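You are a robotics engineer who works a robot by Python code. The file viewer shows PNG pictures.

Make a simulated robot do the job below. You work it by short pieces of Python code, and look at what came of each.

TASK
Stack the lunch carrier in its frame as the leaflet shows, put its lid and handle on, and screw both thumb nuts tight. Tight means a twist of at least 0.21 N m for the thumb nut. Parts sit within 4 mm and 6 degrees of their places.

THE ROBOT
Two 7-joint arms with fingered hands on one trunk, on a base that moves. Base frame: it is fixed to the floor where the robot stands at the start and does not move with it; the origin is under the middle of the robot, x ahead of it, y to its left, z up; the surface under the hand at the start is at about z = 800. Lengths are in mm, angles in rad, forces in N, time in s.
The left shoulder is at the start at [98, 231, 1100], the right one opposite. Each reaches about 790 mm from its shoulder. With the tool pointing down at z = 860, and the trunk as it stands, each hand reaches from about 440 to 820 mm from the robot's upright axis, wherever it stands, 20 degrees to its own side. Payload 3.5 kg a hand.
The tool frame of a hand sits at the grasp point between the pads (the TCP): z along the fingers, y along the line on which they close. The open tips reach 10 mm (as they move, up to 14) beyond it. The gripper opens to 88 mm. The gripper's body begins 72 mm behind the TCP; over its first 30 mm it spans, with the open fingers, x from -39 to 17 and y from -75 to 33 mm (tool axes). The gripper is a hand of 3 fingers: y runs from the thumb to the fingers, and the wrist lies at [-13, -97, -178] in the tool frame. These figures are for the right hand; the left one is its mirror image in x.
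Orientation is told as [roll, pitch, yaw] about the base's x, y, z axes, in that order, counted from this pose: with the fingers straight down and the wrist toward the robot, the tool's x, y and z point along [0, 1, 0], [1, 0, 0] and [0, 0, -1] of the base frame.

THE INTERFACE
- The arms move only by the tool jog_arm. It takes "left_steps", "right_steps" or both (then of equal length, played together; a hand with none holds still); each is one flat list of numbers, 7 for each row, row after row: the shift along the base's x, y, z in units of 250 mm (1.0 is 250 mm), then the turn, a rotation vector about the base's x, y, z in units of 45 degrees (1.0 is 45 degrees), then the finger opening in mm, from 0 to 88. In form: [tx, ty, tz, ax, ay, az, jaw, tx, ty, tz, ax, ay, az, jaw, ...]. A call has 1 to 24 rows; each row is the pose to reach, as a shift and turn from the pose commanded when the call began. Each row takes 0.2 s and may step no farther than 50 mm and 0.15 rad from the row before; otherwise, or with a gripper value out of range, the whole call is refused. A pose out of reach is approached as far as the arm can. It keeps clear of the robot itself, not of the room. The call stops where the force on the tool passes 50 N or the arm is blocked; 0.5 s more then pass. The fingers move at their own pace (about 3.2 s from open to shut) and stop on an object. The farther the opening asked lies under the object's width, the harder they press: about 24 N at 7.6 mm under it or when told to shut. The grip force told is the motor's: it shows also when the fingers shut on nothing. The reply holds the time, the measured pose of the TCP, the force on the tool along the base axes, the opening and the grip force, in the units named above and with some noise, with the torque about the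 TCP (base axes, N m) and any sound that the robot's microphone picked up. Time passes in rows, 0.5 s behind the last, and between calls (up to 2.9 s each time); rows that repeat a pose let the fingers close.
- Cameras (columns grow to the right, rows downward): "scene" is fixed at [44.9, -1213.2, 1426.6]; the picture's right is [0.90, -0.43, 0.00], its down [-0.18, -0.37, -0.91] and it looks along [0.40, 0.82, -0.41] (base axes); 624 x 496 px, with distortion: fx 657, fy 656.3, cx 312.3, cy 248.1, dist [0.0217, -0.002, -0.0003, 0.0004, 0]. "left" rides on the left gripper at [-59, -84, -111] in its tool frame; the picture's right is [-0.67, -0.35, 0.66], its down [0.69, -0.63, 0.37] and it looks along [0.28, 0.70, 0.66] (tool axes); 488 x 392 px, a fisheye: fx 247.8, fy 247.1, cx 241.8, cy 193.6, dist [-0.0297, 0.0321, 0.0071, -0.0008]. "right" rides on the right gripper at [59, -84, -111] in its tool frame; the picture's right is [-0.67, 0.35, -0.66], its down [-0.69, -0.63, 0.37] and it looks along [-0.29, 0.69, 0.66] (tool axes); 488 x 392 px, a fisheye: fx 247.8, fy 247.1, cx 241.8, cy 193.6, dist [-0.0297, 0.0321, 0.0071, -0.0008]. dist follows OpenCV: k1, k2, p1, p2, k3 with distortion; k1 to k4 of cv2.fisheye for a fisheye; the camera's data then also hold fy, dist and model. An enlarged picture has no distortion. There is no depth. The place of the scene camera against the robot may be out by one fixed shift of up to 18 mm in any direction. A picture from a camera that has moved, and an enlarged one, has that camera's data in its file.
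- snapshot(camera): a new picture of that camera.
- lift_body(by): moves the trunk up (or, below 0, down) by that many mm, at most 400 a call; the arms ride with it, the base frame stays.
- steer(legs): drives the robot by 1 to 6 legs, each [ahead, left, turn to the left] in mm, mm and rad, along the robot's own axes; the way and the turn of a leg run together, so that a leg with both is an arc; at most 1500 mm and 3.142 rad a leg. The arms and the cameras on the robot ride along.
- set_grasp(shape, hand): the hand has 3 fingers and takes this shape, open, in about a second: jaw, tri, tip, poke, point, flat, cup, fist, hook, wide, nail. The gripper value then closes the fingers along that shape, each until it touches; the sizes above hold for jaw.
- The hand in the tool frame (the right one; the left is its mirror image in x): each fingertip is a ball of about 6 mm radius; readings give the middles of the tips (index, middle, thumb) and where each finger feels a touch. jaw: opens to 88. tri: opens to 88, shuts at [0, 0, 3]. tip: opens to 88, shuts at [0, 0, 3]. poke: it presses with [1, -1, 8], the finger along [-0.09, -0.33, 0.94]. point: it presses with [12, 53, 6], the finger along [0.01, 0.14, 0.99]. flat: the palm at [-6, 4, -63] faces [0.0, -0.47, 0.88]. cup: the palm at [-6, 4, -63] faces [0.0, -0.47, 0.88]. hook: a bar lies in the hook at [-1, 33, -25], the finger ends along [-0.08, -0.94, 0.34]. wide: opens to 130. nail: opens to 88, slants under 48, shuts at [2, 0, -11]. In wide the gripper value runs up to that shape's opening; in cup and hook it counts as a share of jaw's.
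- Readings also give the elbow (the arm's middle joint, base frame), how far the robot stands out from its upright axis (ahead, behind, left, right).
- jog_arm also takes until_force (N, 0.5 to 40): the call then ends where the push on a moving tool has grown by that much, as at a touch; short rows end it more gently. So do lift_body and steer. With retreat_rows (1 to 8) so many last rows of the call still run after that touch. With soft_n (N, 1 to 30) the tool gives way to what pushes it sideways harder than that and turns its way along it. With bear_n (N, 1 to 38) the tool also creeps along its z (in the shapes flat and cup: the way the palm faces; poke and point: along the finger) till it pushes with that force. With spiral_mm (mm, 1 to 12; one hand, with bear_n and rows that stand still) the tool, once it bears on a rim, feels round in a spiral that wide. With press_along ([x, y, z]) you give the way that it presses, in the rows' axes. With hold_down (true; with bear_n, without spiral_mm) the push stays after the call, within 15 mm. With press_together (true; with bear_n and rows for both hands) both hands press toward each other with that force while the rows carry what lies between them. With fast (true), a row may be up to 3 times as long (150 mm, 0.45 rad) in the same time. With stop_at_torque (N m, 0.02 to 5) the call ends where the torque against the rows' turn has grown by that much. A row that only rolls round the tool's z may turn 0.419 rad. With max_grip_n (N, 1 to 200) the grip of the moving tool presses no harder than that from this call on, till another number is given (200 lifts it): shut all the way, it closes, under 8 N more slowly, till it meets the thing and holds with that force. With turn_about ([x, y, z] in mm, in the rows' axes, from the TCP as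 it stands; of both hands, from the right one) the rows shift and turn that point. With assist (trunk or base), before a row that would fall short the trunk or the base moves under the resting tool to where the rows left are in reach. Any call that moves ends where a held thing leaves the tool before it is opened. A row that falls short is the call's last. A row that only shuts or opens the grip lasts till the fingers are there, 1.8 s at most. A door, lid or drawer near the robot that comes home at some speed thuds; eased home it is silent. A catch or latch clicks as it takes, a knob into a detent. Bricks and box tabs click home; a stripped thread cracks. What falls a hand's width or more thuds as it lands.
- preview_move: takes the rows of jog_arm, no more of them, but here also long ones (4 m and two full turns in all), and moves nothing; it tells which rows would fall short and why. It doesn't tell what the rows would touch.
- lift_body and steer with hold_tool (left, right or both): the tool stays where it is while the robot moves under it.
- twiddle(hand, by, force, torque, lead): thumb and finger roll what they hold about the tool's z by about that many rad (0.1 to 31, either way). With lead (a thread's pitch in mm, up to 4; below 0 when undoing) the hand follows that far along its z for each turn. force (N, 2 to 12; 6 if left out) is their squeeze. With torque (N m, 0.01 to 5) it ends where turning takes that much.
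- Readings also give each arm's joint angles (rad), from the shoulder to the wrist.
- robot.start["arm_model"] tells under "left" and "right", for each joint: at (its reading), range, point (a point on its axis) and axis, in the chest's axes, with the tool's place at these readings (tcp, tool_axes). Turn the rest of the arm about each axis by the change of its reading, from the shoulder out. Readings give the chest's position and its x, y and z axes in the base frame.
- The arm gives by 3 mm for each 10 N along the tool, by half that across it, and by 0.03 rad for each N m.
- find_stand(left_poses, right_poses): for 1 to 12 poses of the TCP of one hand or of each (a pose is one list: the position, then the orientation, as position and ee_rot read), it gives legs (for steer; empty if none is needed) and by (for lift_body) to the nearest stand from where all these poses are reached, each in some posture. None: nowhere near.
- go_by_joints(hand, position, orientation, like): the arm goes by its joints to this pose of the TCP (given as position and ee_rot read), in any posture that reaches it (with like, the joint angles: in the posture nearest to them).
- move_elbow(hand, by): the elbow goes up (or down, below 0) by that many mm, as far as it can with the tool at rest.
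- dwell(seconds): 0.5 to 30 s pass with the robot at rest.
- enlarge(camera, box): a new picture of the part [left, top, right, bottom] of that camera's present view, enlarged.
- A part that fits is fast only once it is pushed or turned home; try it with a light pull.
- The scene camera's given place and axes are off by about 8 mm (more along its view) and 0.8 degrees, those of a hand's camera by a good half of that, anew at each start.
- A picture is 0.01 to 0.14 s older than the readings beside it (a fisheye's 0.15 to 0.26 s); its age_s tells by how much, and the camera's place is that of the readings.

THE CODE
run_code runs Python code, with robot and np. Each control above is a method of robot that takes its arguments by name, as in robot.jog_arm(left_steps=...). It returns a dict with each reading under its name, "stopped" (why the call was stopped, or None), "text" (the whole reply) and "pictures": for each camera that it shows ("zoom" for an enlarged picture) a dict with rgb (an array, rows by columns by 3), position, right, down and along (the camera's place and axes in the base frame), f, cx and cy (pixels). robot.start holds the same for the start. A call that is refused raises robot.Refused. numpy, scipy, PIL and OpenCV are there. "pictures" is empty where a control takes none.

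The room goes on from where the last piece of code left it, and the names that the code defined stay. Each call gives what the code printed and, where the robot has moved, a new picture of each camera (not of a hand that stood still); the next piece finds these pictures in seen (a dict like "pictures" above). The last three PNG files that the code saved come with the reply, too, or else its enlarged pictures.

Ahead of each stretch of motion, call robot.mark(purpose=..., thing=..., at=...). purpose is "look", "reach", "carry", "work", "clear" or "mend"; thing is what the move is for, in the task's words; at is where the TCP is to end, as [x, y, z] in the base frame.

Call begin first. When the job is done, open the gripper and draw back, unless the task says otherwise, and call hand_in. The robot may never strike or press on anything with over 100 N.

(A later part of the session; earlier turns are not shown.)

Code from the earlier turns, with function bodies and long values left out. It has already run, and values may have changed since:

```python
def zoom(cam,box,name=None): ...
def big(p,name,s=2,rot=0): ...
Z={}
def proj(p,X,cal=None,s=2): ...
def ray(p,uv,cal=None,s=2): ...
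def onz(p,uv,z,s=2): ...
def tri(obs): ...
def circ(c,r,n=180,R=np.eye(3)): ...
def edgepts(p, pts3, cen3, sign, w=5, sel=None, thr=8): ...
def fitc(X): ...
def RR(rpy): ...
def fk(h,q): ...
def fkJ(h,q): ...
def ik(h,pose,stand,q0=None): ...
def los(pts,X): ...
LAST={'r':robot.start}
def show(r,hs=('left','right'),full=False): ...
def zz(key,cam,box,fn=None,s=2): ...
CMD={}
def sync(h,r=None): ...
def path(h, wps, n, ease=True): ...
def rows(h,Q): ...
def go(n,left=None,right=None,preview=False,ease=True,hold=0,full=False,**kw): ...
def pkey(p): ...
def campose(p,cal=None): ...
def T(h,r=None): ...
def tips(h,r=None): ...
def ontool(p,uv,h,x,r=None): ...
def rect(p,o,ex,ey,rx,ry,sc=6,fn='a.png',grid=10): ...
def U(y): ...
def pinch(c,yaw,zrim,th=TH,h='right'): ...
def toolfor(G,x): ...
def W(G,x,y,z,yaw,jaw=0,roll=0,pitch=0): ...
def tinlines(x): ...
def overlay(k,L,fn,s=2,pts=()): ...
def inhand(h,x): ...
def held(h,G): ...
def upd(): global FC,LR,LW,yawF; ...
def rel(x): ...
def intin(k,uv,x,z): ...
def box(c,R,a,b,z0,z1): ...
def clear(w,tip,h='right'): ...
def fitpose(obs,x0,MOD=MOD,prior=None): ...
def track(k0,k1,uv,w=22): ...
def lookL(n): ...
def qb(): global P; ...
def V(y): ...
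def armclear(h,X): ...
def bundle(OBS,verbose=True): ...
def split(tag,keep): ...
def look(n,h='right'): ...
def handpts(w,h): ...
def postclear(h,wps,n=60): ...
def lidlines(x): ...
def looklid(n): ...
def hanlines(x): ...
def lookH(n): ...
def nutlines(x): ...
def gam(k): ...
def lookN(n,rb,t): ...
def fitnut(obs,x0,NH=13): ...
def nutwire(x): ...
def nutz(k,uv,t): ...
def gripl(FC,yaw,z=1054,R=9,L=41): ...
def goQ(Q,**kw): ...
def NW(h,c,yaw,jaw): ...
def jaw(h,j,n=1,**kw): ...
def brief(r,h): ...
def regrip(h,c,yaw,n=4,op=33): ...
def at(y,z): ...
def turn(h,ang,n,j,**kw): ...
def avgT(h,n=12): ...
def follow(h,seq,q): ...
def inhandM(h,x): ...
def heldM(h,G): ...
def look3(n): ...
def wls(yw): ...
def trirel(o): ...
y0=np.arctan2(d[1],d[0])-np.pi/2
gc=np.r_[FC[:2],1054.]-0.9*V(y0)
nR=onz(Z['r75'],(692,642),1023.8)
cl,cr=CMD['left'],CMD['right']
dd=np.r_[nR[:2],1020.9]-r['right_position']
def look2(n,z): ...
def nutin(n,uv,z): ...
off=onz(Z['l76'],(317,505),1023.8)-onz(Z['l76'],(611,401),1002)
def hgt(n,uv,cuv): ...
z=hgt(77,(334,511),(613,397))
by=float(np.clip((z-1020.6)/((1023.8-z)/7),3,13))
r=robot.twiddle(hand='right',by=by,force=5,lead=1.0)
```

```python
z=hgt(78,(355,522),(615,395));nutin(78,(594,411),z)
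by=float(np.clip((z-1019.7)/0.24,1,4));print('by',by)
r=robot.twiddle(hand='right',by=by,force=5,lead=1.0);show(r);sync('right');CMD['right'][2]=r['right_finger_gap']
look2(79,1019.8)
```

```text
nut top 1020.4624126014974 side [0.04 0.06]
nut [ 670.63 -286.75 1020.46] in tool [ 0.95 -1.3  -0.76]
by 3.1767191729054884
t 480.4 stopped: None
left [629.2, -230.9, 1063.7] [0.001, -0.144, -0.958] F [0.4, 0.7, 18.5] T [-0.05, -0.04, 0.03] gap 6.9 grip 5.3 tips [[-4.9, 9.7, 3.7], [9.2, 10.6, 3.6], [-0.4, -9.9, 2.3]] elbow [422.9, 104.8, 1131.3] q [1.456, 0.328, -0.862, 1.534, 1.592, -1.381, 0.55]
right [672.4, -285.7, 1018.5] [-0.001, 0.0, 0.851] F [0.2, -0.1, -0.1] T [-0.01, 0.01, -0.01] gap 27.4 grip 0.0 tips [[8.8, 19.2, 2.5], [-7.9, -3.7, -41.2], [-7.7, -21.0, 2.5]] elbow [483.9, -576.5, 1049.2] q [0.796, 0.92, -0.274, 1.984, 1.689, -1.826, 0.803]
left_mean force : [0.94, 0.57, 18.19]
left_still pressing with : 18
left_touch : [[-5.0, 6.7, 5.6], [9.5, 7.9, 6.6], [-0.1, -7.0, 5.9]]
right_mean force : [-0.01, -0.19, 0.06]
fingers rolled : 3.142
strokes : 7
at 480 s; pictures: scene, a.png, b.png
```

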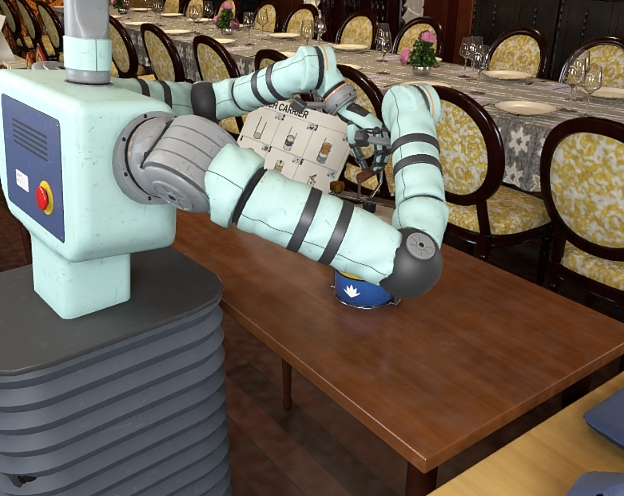

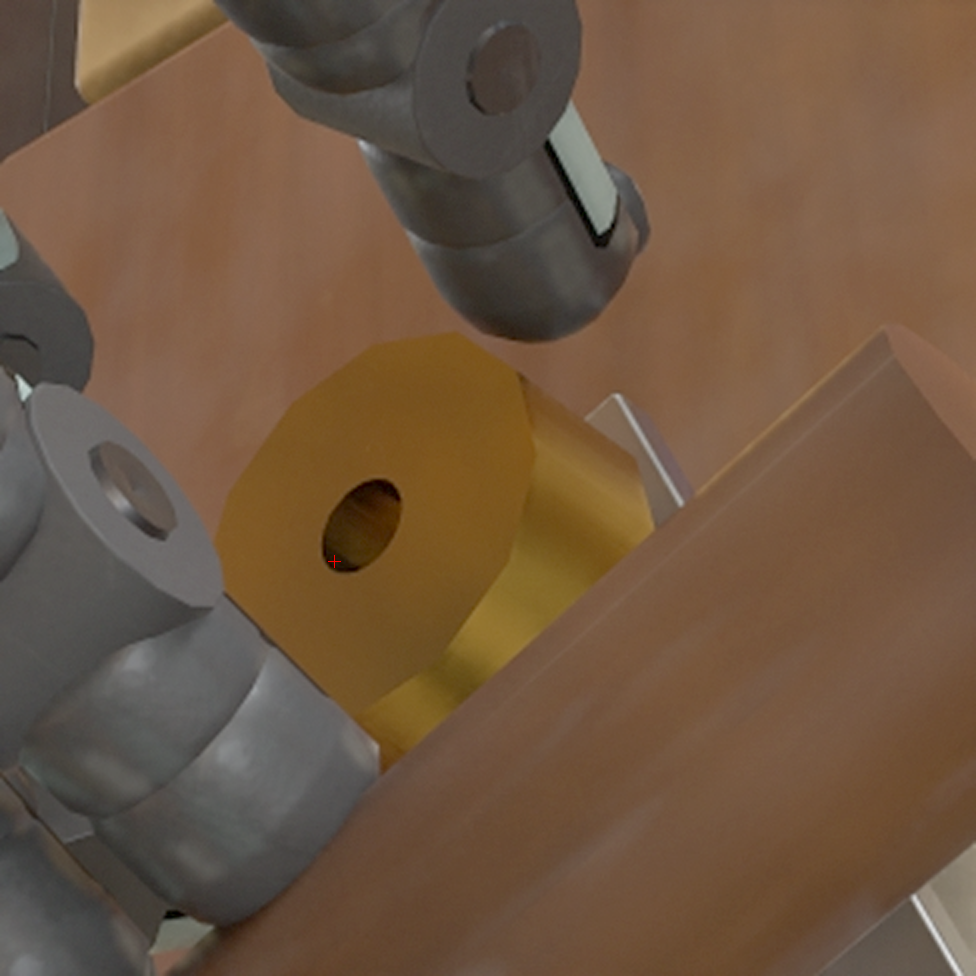

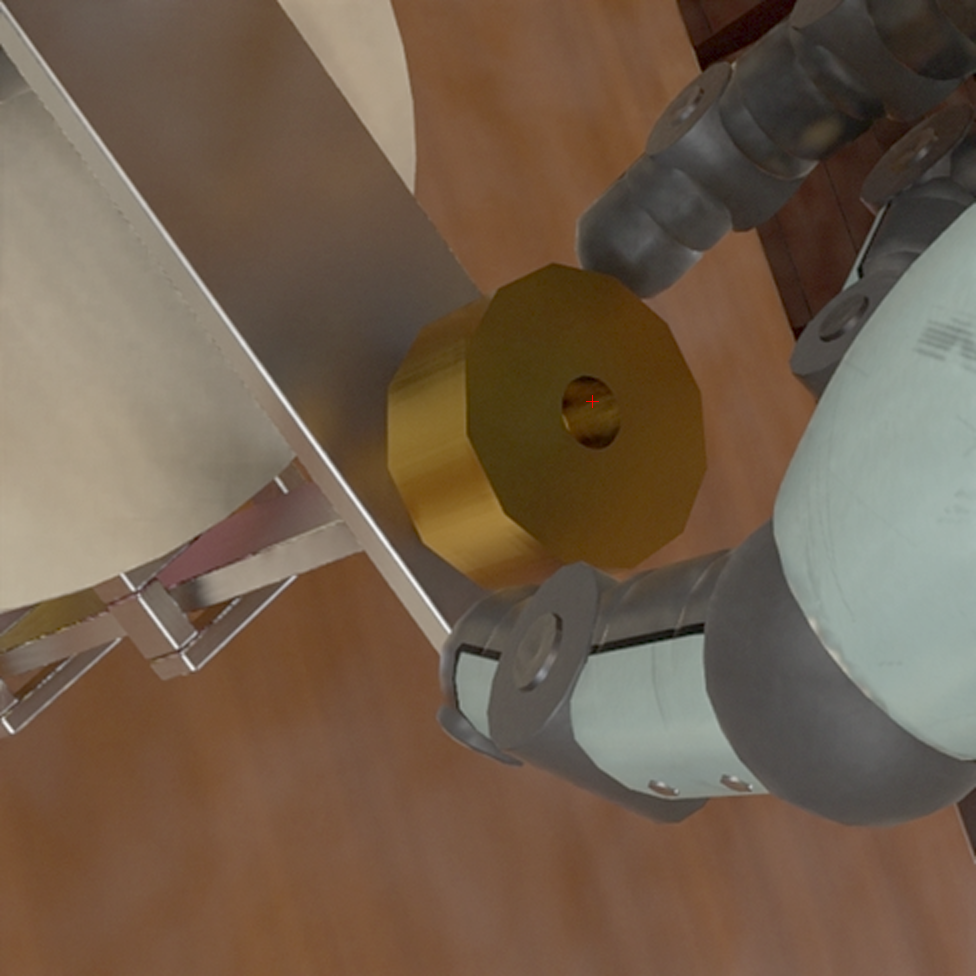

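```python
z=hgt(79,(362,526),(615,395));nR=nutin(79,(591,412),z);nR=np.array([671.3,-286.5,1016.3])
robot.mark(purpose='reach',thing='thumb nut',at=[float(v) for v in nR])
r=go(3,right=[NW('right',nR+[0,0,20],0.9,42)])
r=robot.set_grasp(shape='jaw',hand='right');brief(r,'right');CMD['right'][2]=36
c=CMD['right'];q0=np.r_[c[0],c[1],36]
r=goQ({'right':np.vstack([q0,path('right',[NW('right',nR+[0,0,12],1.2,36),NW('right',nR,1.25,36)],6)])})
look2(80,1019.9)
```

```text
nut top 1019.8194012589652 side [0.02 0.03]
nut [ 672.09 -286.7  1019.82] in tool [-0.43 -0.96 -1.32]
t 481.5 stopped: None
right [671.2, -286.7, 1035.4] [-0.001, -0.002, 0.9] F [-0.7, -0.5, 0.5] T [-0.03, -0.02, -0.02] gap 40.4 grip 0.1 tips [[0.2, 27.3, 2.9], [-8.2, -3.2, -39.8], [0.3, -27.0, 3.1]] elbow [489.2, -576.1, 1059.2] q [0.827, 0.93, -0.253, 1.974, 1.765, -1.857, 0.777]
left_still pressing with : 18
left_touch : [[-4.4, 7.2, 5.7], [10.3, 7.8, 7.2], [0.3, -7.3, 4.5]]
right joints allow a turn about the tool's z of : [1.571, -1.571]
482.4 None | [671.1, -286.7, 1035.2] [0.001, -0.002, 0.9] F [0.3, 1.0, -0.2] T [-0.02, -0.03, -0.02] gap 81.8 grip 0.1 tips [[5.2, 49.4, 1.6], [-9.2, 43.6, 4.1], [0.0, -49.1, 1.1]] | other F [0.7, 1.8, 18.3] T [-0.07, -0.03, 0.02] {}
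t 485.4 stopped: None
right [671.7, -286.9, 1015.3] [0.0, -0.009, 1.245] F [0.5, -0.1, -0.1] T [-0.02, 0.02, -0.02] gap 36.4 grip 0.0 tips [[4.8, 24.2, 3.0], [-9.4, 23.6, 3.4], [0.3, -23.9, 2.2]] elbow [484.4, -564.4, 1043.9] q [0.794, 0.862, -0.204, 1.848, 1.93, -1.871, 0.354]
left_still pressing with : 18
left_touch : [[-4.9, 6.7, 5.8], [9.4, 7.6, 6.9], [0.4, -7.3, 4.1]]
right joints allow a turn about the tool's z of : [1.745, -1.222]
at 485 s; pictures: scene, right, a.png, b.png
```

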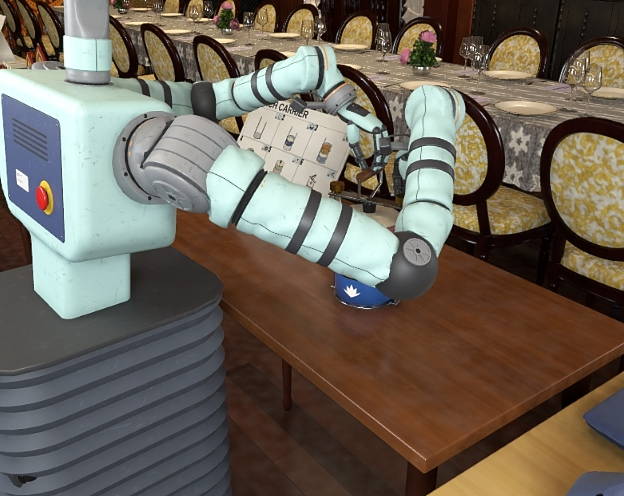

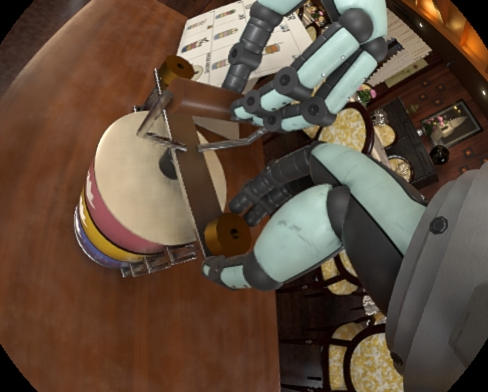

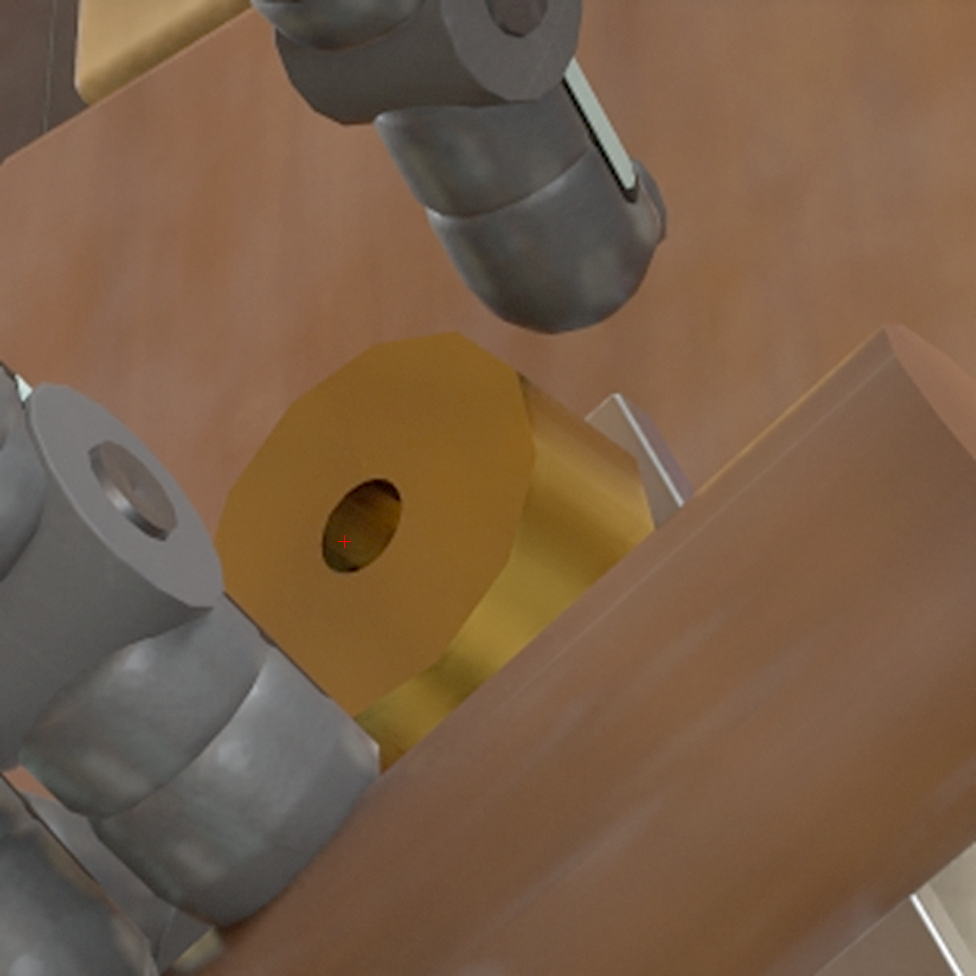

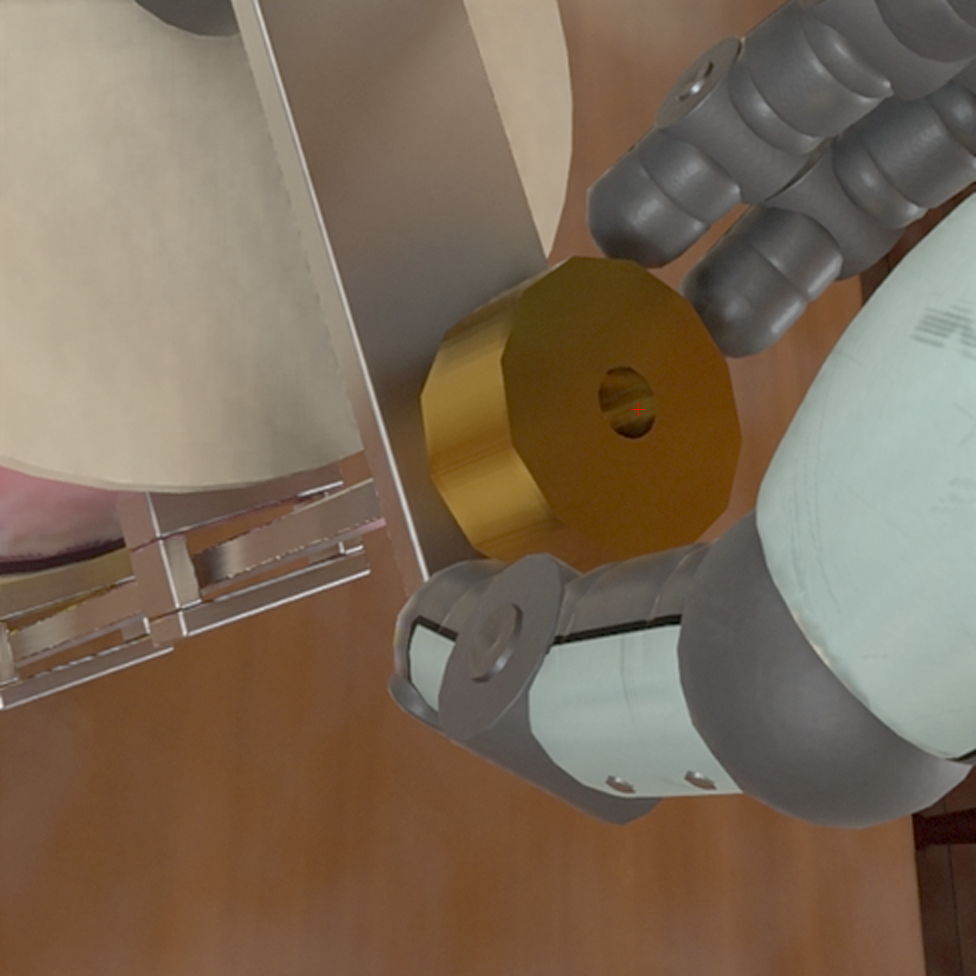

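```python
robot.mark(purpose='work',thing='thumb nut',at=[float(v) for v in nR])
c=CMD['right'];dd=1.1*V(1.25)+[0,0,0.4];Q=np.array([[*(c[0]+dd),*c[1],j] for j in(32,0)]);r=goQ({'right':Q},max_grip_n=200)
r=turn('right',-0.95,11,0,stop_at_torque=0.28)
look2(81,1019.7)
```

```text
t 486.9 stopped: None
right [669.8, -286.0, 1015.9] [0.002, -0.004, 1.245] F [0.3, 0.2, 0.8] T [0.02, 0.0, 0.02] gap 20.1 grip 16.8 tips [[5.1, 15.9, 2.1], [-8.9, 16.5, 3.2], [-1.4, -16.5, 2.6]] elbow [486.7, -563.4, 1044.3] q [0.794, 0.864, -0.204, 1.852, 1.932, -1.873, 0.358]
left_still pressing with : 18
left_touch : [[-5.0, 7.0, 6.8], [10.1, 7.6, 7.4], [-0.4, -7.8, 4.5]]
right_touch : [[5.1, 13.4, 3.0], [-8.2, 12.3, 4.0], [0.4, -14.0, 1.8]]
right joints allow a turn about the tool's z of : [1.745, -1.222]
489.8 None | [668.5, -285.4, 1015.7] [0.007, -0.005, 0.306] F [-1.5, 4.7, -0.3] T [0.01, 0.01, 0.24] gap 17.5 grip 23.9 tips [[4.8, 14.9, 3.4], [-8.8, 14.8, 2.8], [-1.4, -16.5, 2.6]] | other F [1.1, -2.1, 18.2] T [-0.04, -0.07, 0.01] {}
   touch [[2.7, 11.6, 2.7], [-7.8, 12.4, 3.5], [-1.1, -13.0, 1.6]]
at 490 s; pictures: scene, right, a.png, b.png
```

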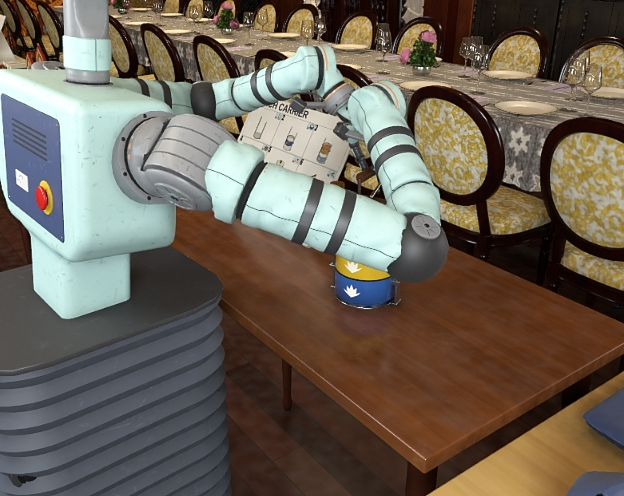

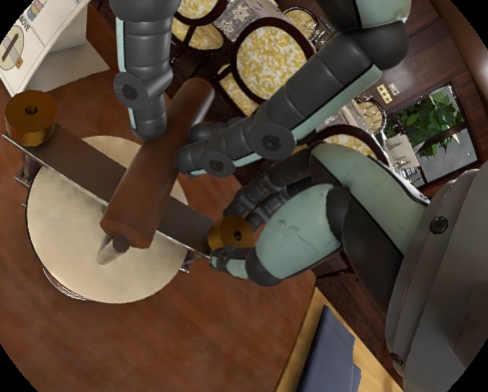

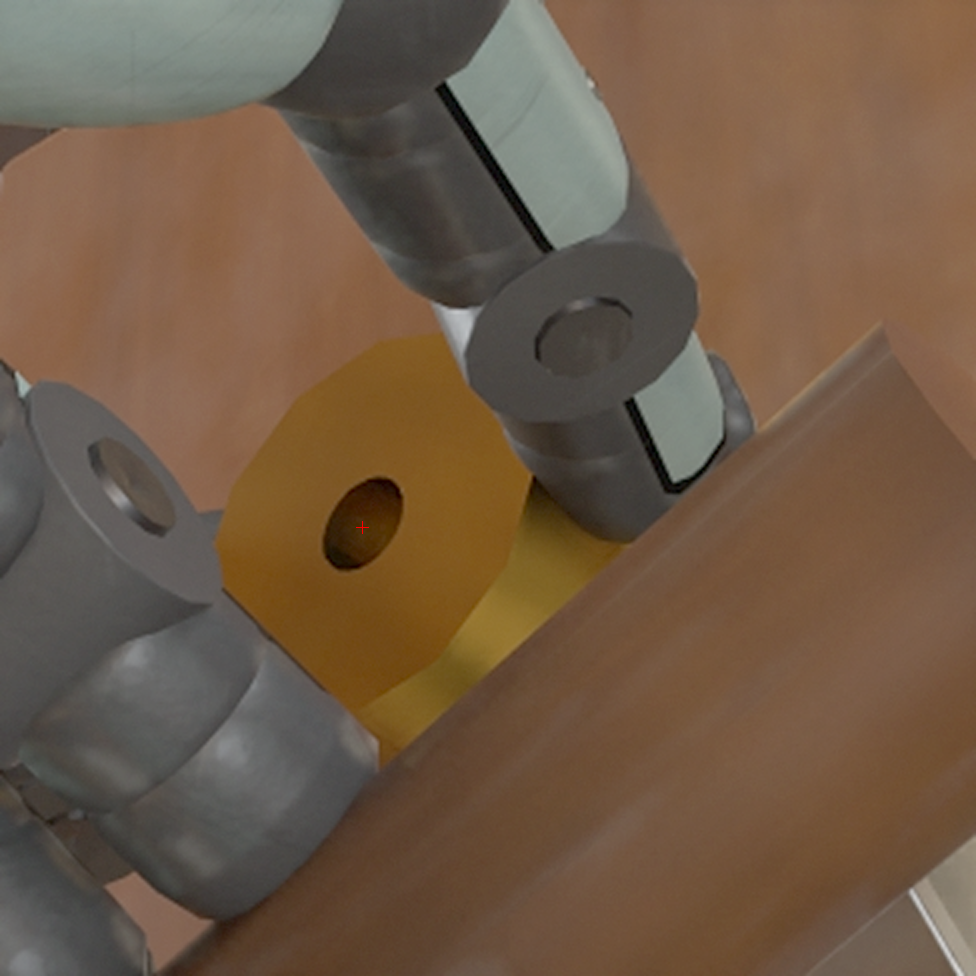

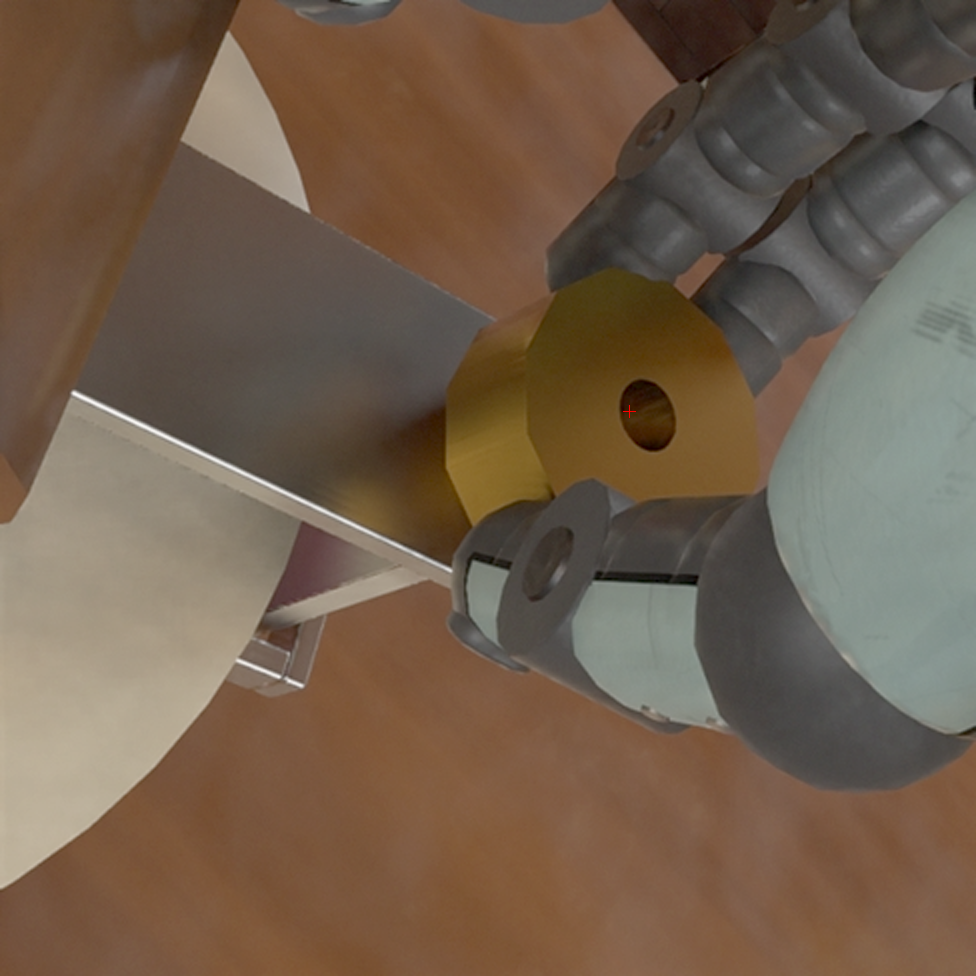

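```python
c=CMD['right'];yw=c[1][2];cen=c[0]-1.2*V(yw)
Q=np.array([[*(cen-0.8*V(yw)*t+1.2*V(yw-0.15*t)),c[1][0],c[1][1],yw-0.15*t,0] for t in(1/3,2/3,1)])
pv=robot.preview_move(right_steps=rows('right',Q))['text'];print(pv)
if 'every row is in reach' in pv:
    r=goQ({'right':Q},stop_at_torque=0.11);brief(r,'right');look2(82,1019.7)
```

```text
every row is in reach
right fingertips at the last pose, as now bent (base frame): [[685.0, -279.0, 1013.0], [687.0, -293.0, 1013.0], [654.0, -290.0, 1014.0]]
t 490.9 stopped: None
right [668.7, -285.3, 1015.8] [0.002, -0.004, 0.155] F [-0.9, 6.4, 0.5] T [0.01, -0.02, 0.34] gap 17.5 grip 23.7 tips [[4.1, 15.0, 2.9], [-8.8, 14.8, 2.8], [0.1, -17.7, 2.4]] elbow [504.9, -568.2, 1082.7] q [0.935, 0.965, -0.531, 2.117, 1.538, -2.143, 1.813]
left_still pressing with : 18
left_touch : [[-5.1, 8.0, 5.8], [10.1, 8.5, 6.9], [-0.4, -6.8, 5.1]]
right_touch : [[2.4, 13.2, 3.1], [-8.3, 12.2, 2.6], [-0.3, -13.9, 2.2]]
right joints allow a turn about the tool's z of : [0.698, -2.269]
490.9 None | [668.7, -285.3, 1015.8] [0.002, -0.004, 0.155] F [-0.9, 6.4, 0.5] T [0.01, -0.02, 0.34] gap 17.5 grip 23.7 tips [[4.1, 15.0, 2.9], [-8.8, 14.8, 2.8], [0.1, -17.7, 2.4]] | other F [1.0, -2.3, 18.6] T [-0.06, -0.08, -0.02] {}
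at 491 s; pictures: scene, right, a.png, b.png
```

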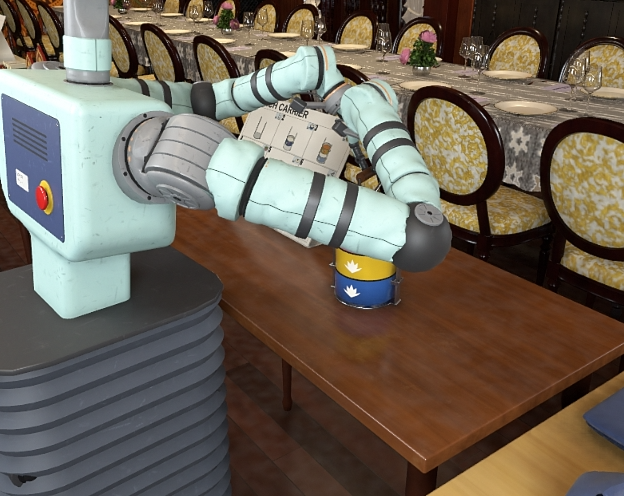

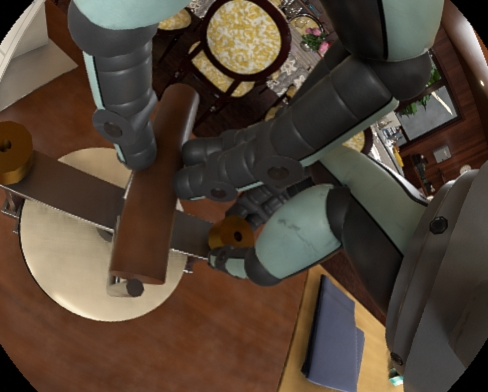

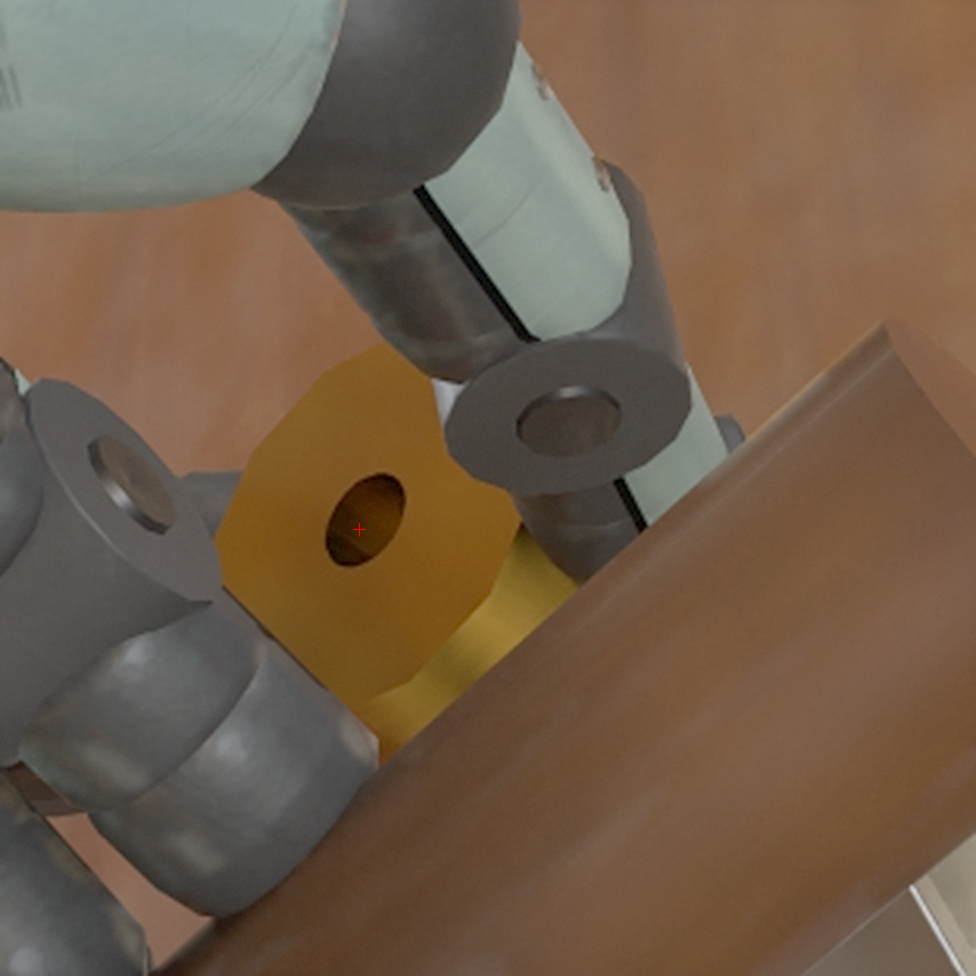

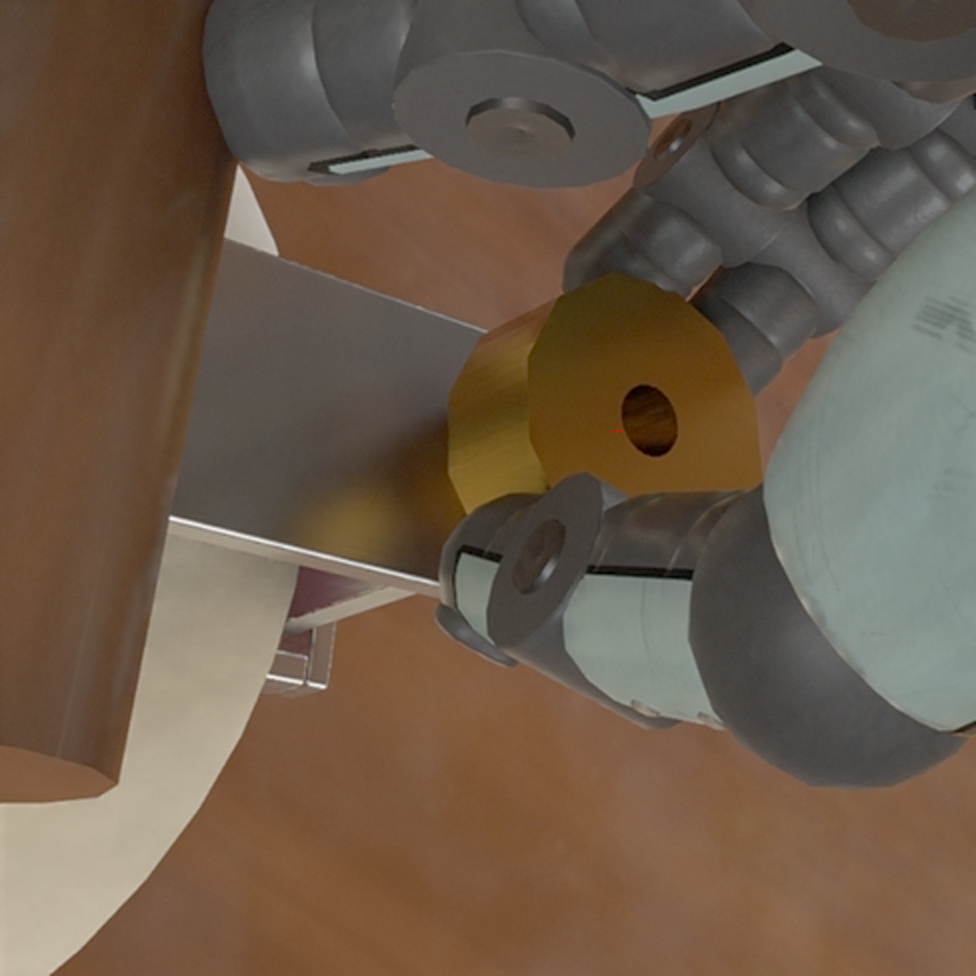

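```python
robot.mark(purpose='clear',thing='lunch carrier',at=[735.,-420.,1060.])
c=CMD['right'];q0=np.r_[c[0],c[1],40];CMD['right'][2]=40
wr=[[*(c[0]-5*V(y0)+[0,0,20]),0,0,0.3,42],[705,-350,1052,0,0,0.7,60],[735,-420,1060,0,0,1.0,80]]
Qr=np.vstack([q0,path('right',wr,13)]);Qr=np.vstack([Qr]+[Qr[-1]]*3)
c=CMD['left'];q0=np.r_[c[0],c[1],5]
wl=[[*(c[0]+3*V(y0)+[0,0,22]),*c[1],14],[*(c[0]+60*V(y0)+[0,0,42]),0,-0.08,-0.85,45],[525,-105,1110,0,0,-0.7,70]]
Ql=np.vstack([q0]*6+[path('left',wl,11)])
pv=robot.preview_move(left_steps=rows('left',Ql),right_steps=rows('right',Qr))['text'];print(pv)
if 'every row is in reach' in pv:
    r=goQ({'left':Ql,'right':Qr})
    zz('s83','scene',[280,150,450,320],'a.png');zz('r83','right',[20,0,220,200]);gam('r83');overlay('r83',[],'b.png')
```

```text
every row is in reach
left fingertips at the last pose, as now bent (base frame): [[531.0, -116.0, 1098.0], [540.0, -106.0, 1098.0], [518.0, -99.0, 1100.0]]
right fingertips at the last pose, as now bent (base frame): [[740.0, -406.0, 1057.0], [751.0, -413.0, 1057.0], [726.0, -435.0, 1057.0]]
t 497.6 stopped: None
left [526.2, -107.4, 1102.0] [-0.002, 0.004, -0.701] F [0.4, 0.6, -0.2] T [0.04, 0.01, -0.01] gap 70.7 grip 0.1 tips [[-5.4, 41.4, 3.7], [9.5, 40.8, 3.7], [0.3, -41.3, 3.2]] elbow [369.9, 227.5, 1192.0] q [1.506, 0.817, -0.874, 2.103, 1.843, -1.611, 1.119]
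right [736.1, -419.5, 1056.7] [0.002, -0.006, 0.998] F [0.2, 0.5, -0.7] T [0.03, 0.01, -0.01] gap 81.0 grip 0.0 tips [[5.3, 45.6, 2.5], [-8.4, 45.1, 2.7], [0.3, -46.1, 2.1]] elbow [472.1, -611.0, 1077.1] q [0.763, 1.038, 0.009, 1.602, 2.026, -1.951, 0.276]
left joints allow a turn about the tool's z of : [1.571, -2.094]
right joints allow a turn about the tool's z of : [2.094, -1.047]
at 498 s; pictures: scene, right, left, a.png, b.png
```

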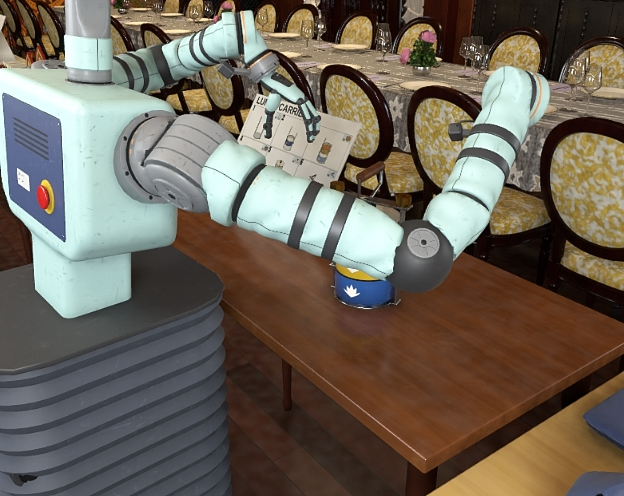

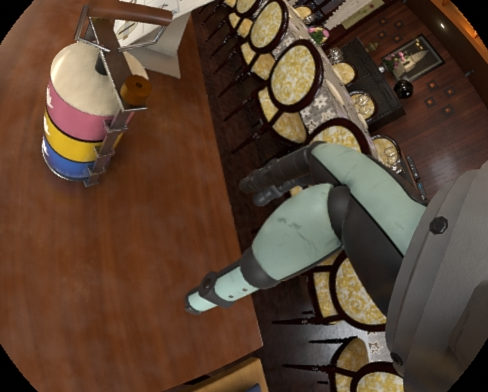

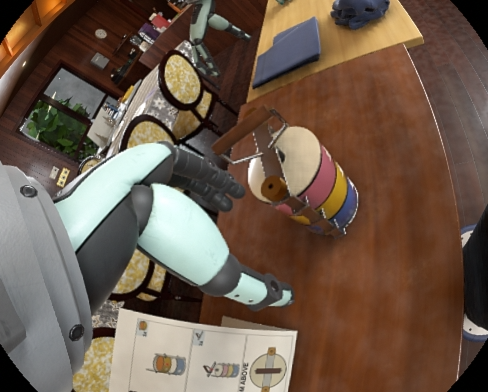

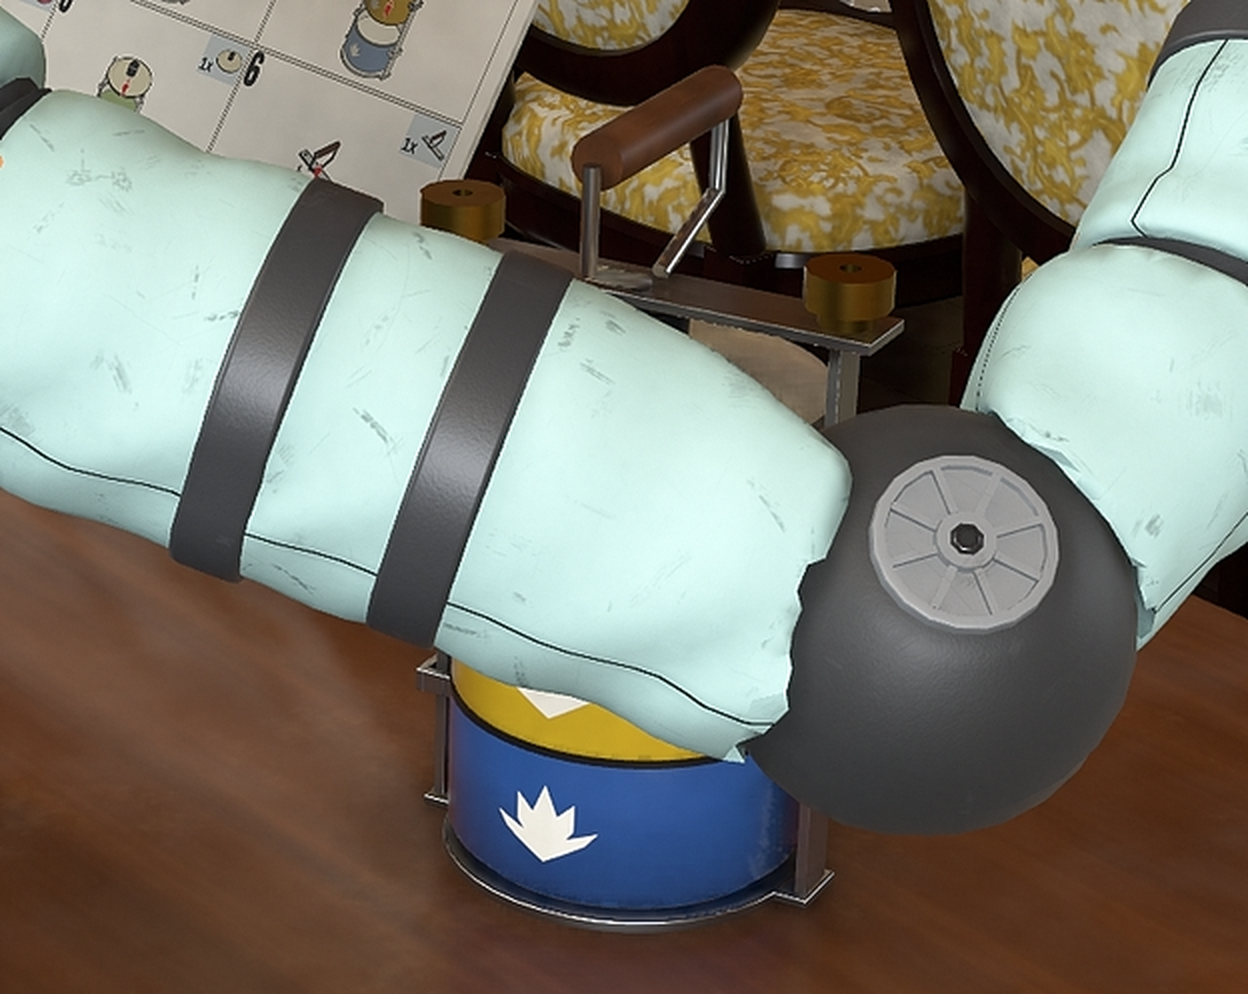

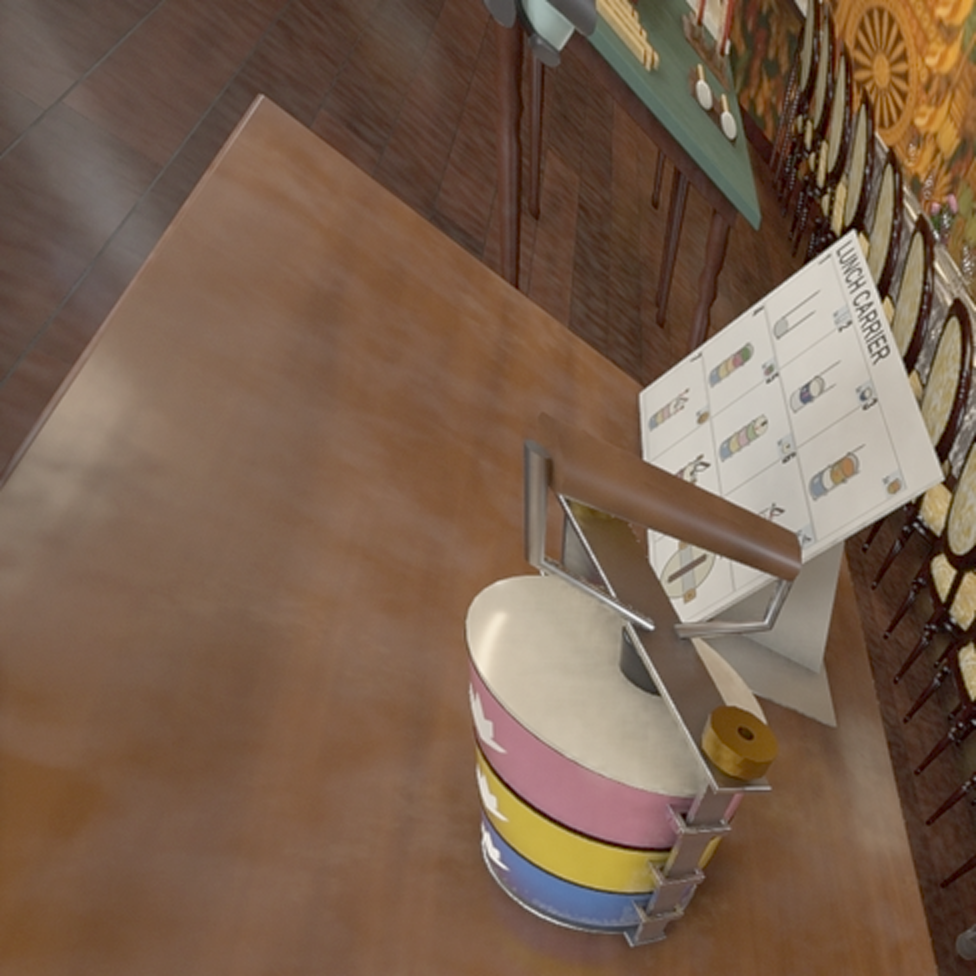

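```python
zz('s84','scene',[325,150,425,250]);gam('s84');overlay('s84',[],'a.png')
zz('l84','left',[210,90,370,250]);gam('l84');overlay('l84',[],'b.png')
zz('l85','left',[190,315,305,392],'c.png')
```

```text
at 498 s; pictures: a.png, b.png, c.png
```

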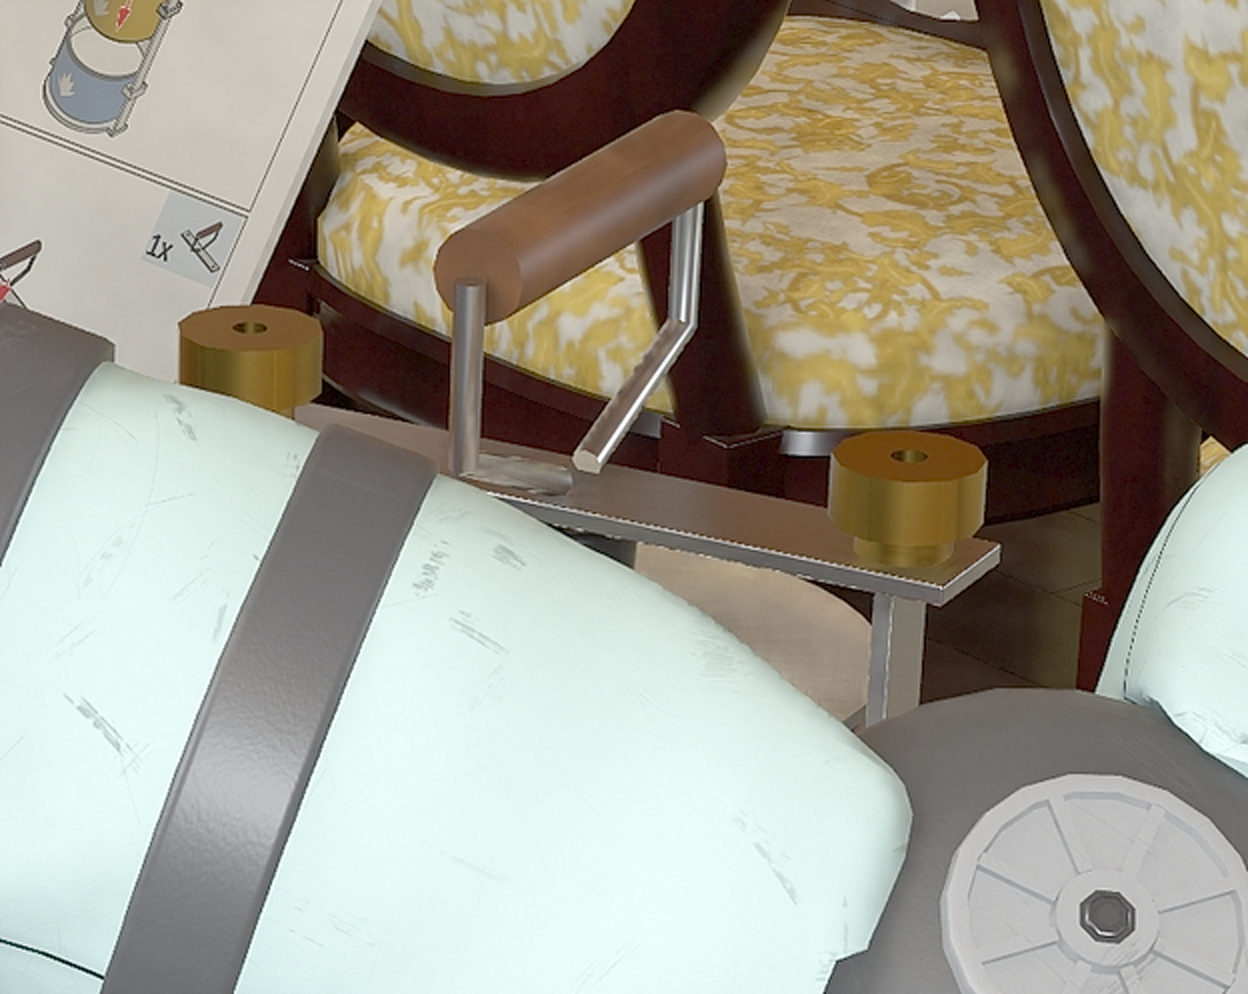

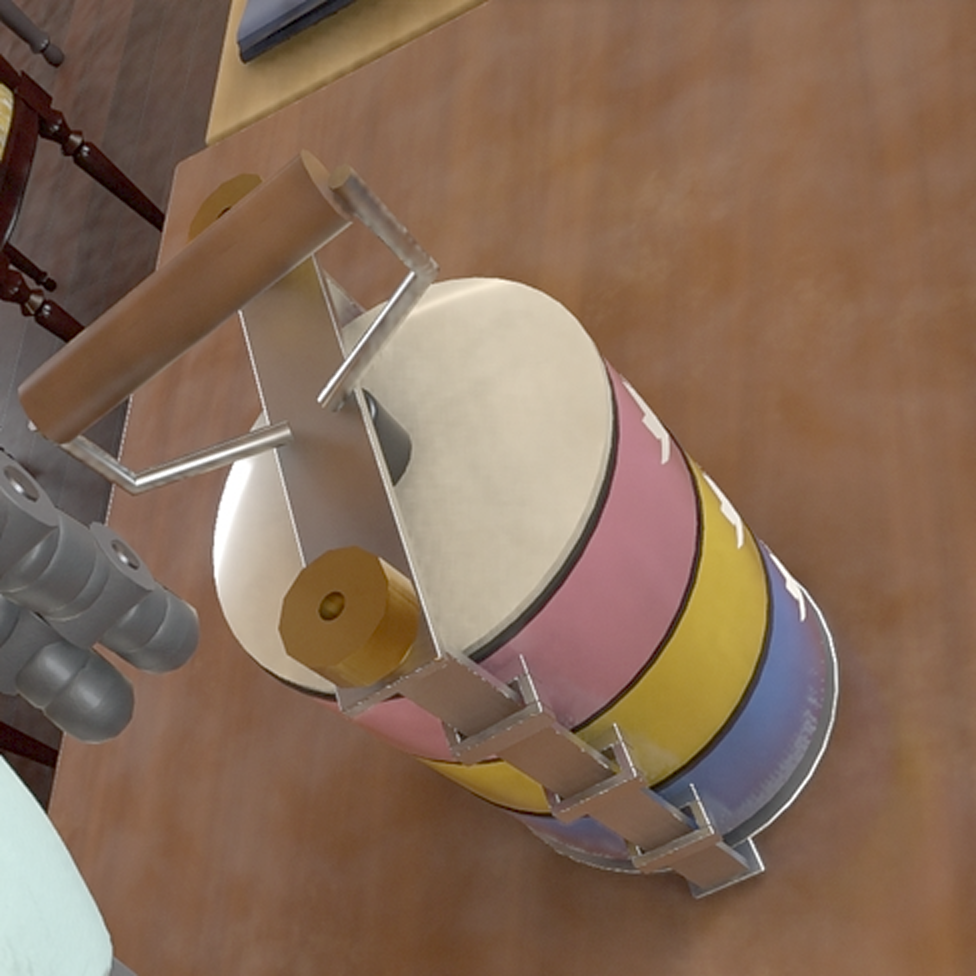

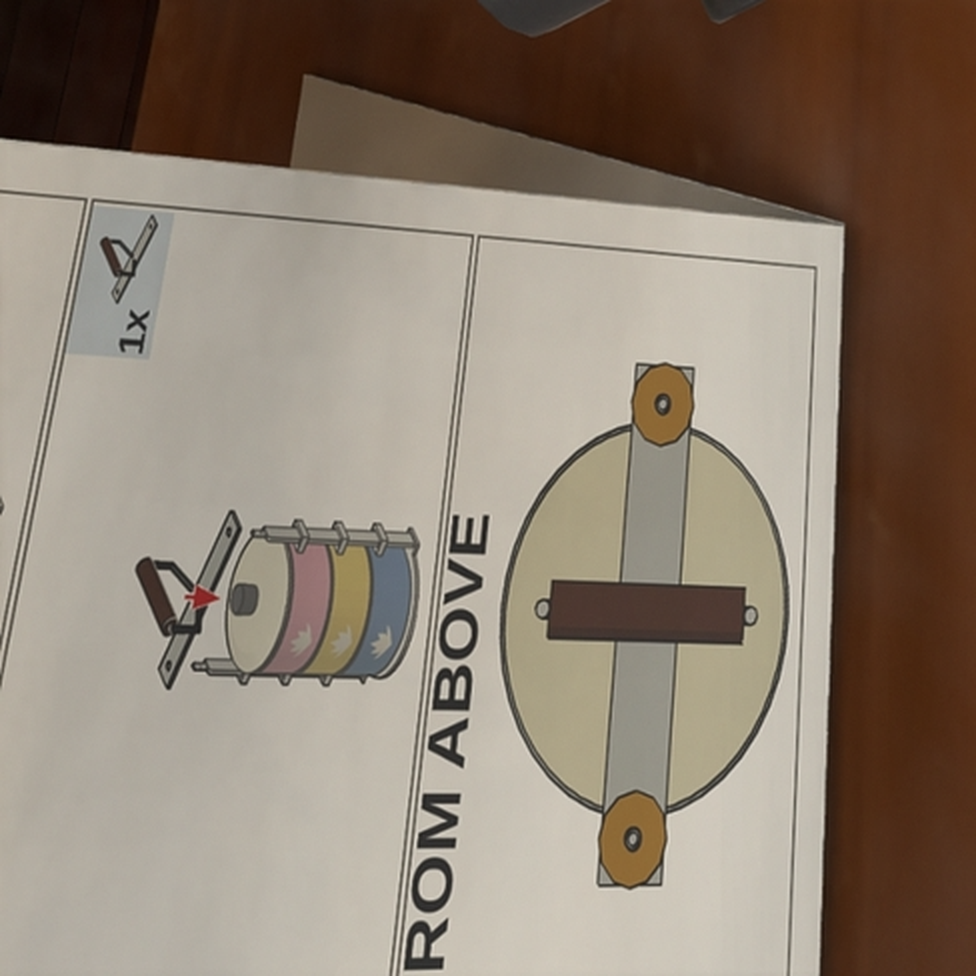

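Request:
hand_in()

```text
Handed in.
```

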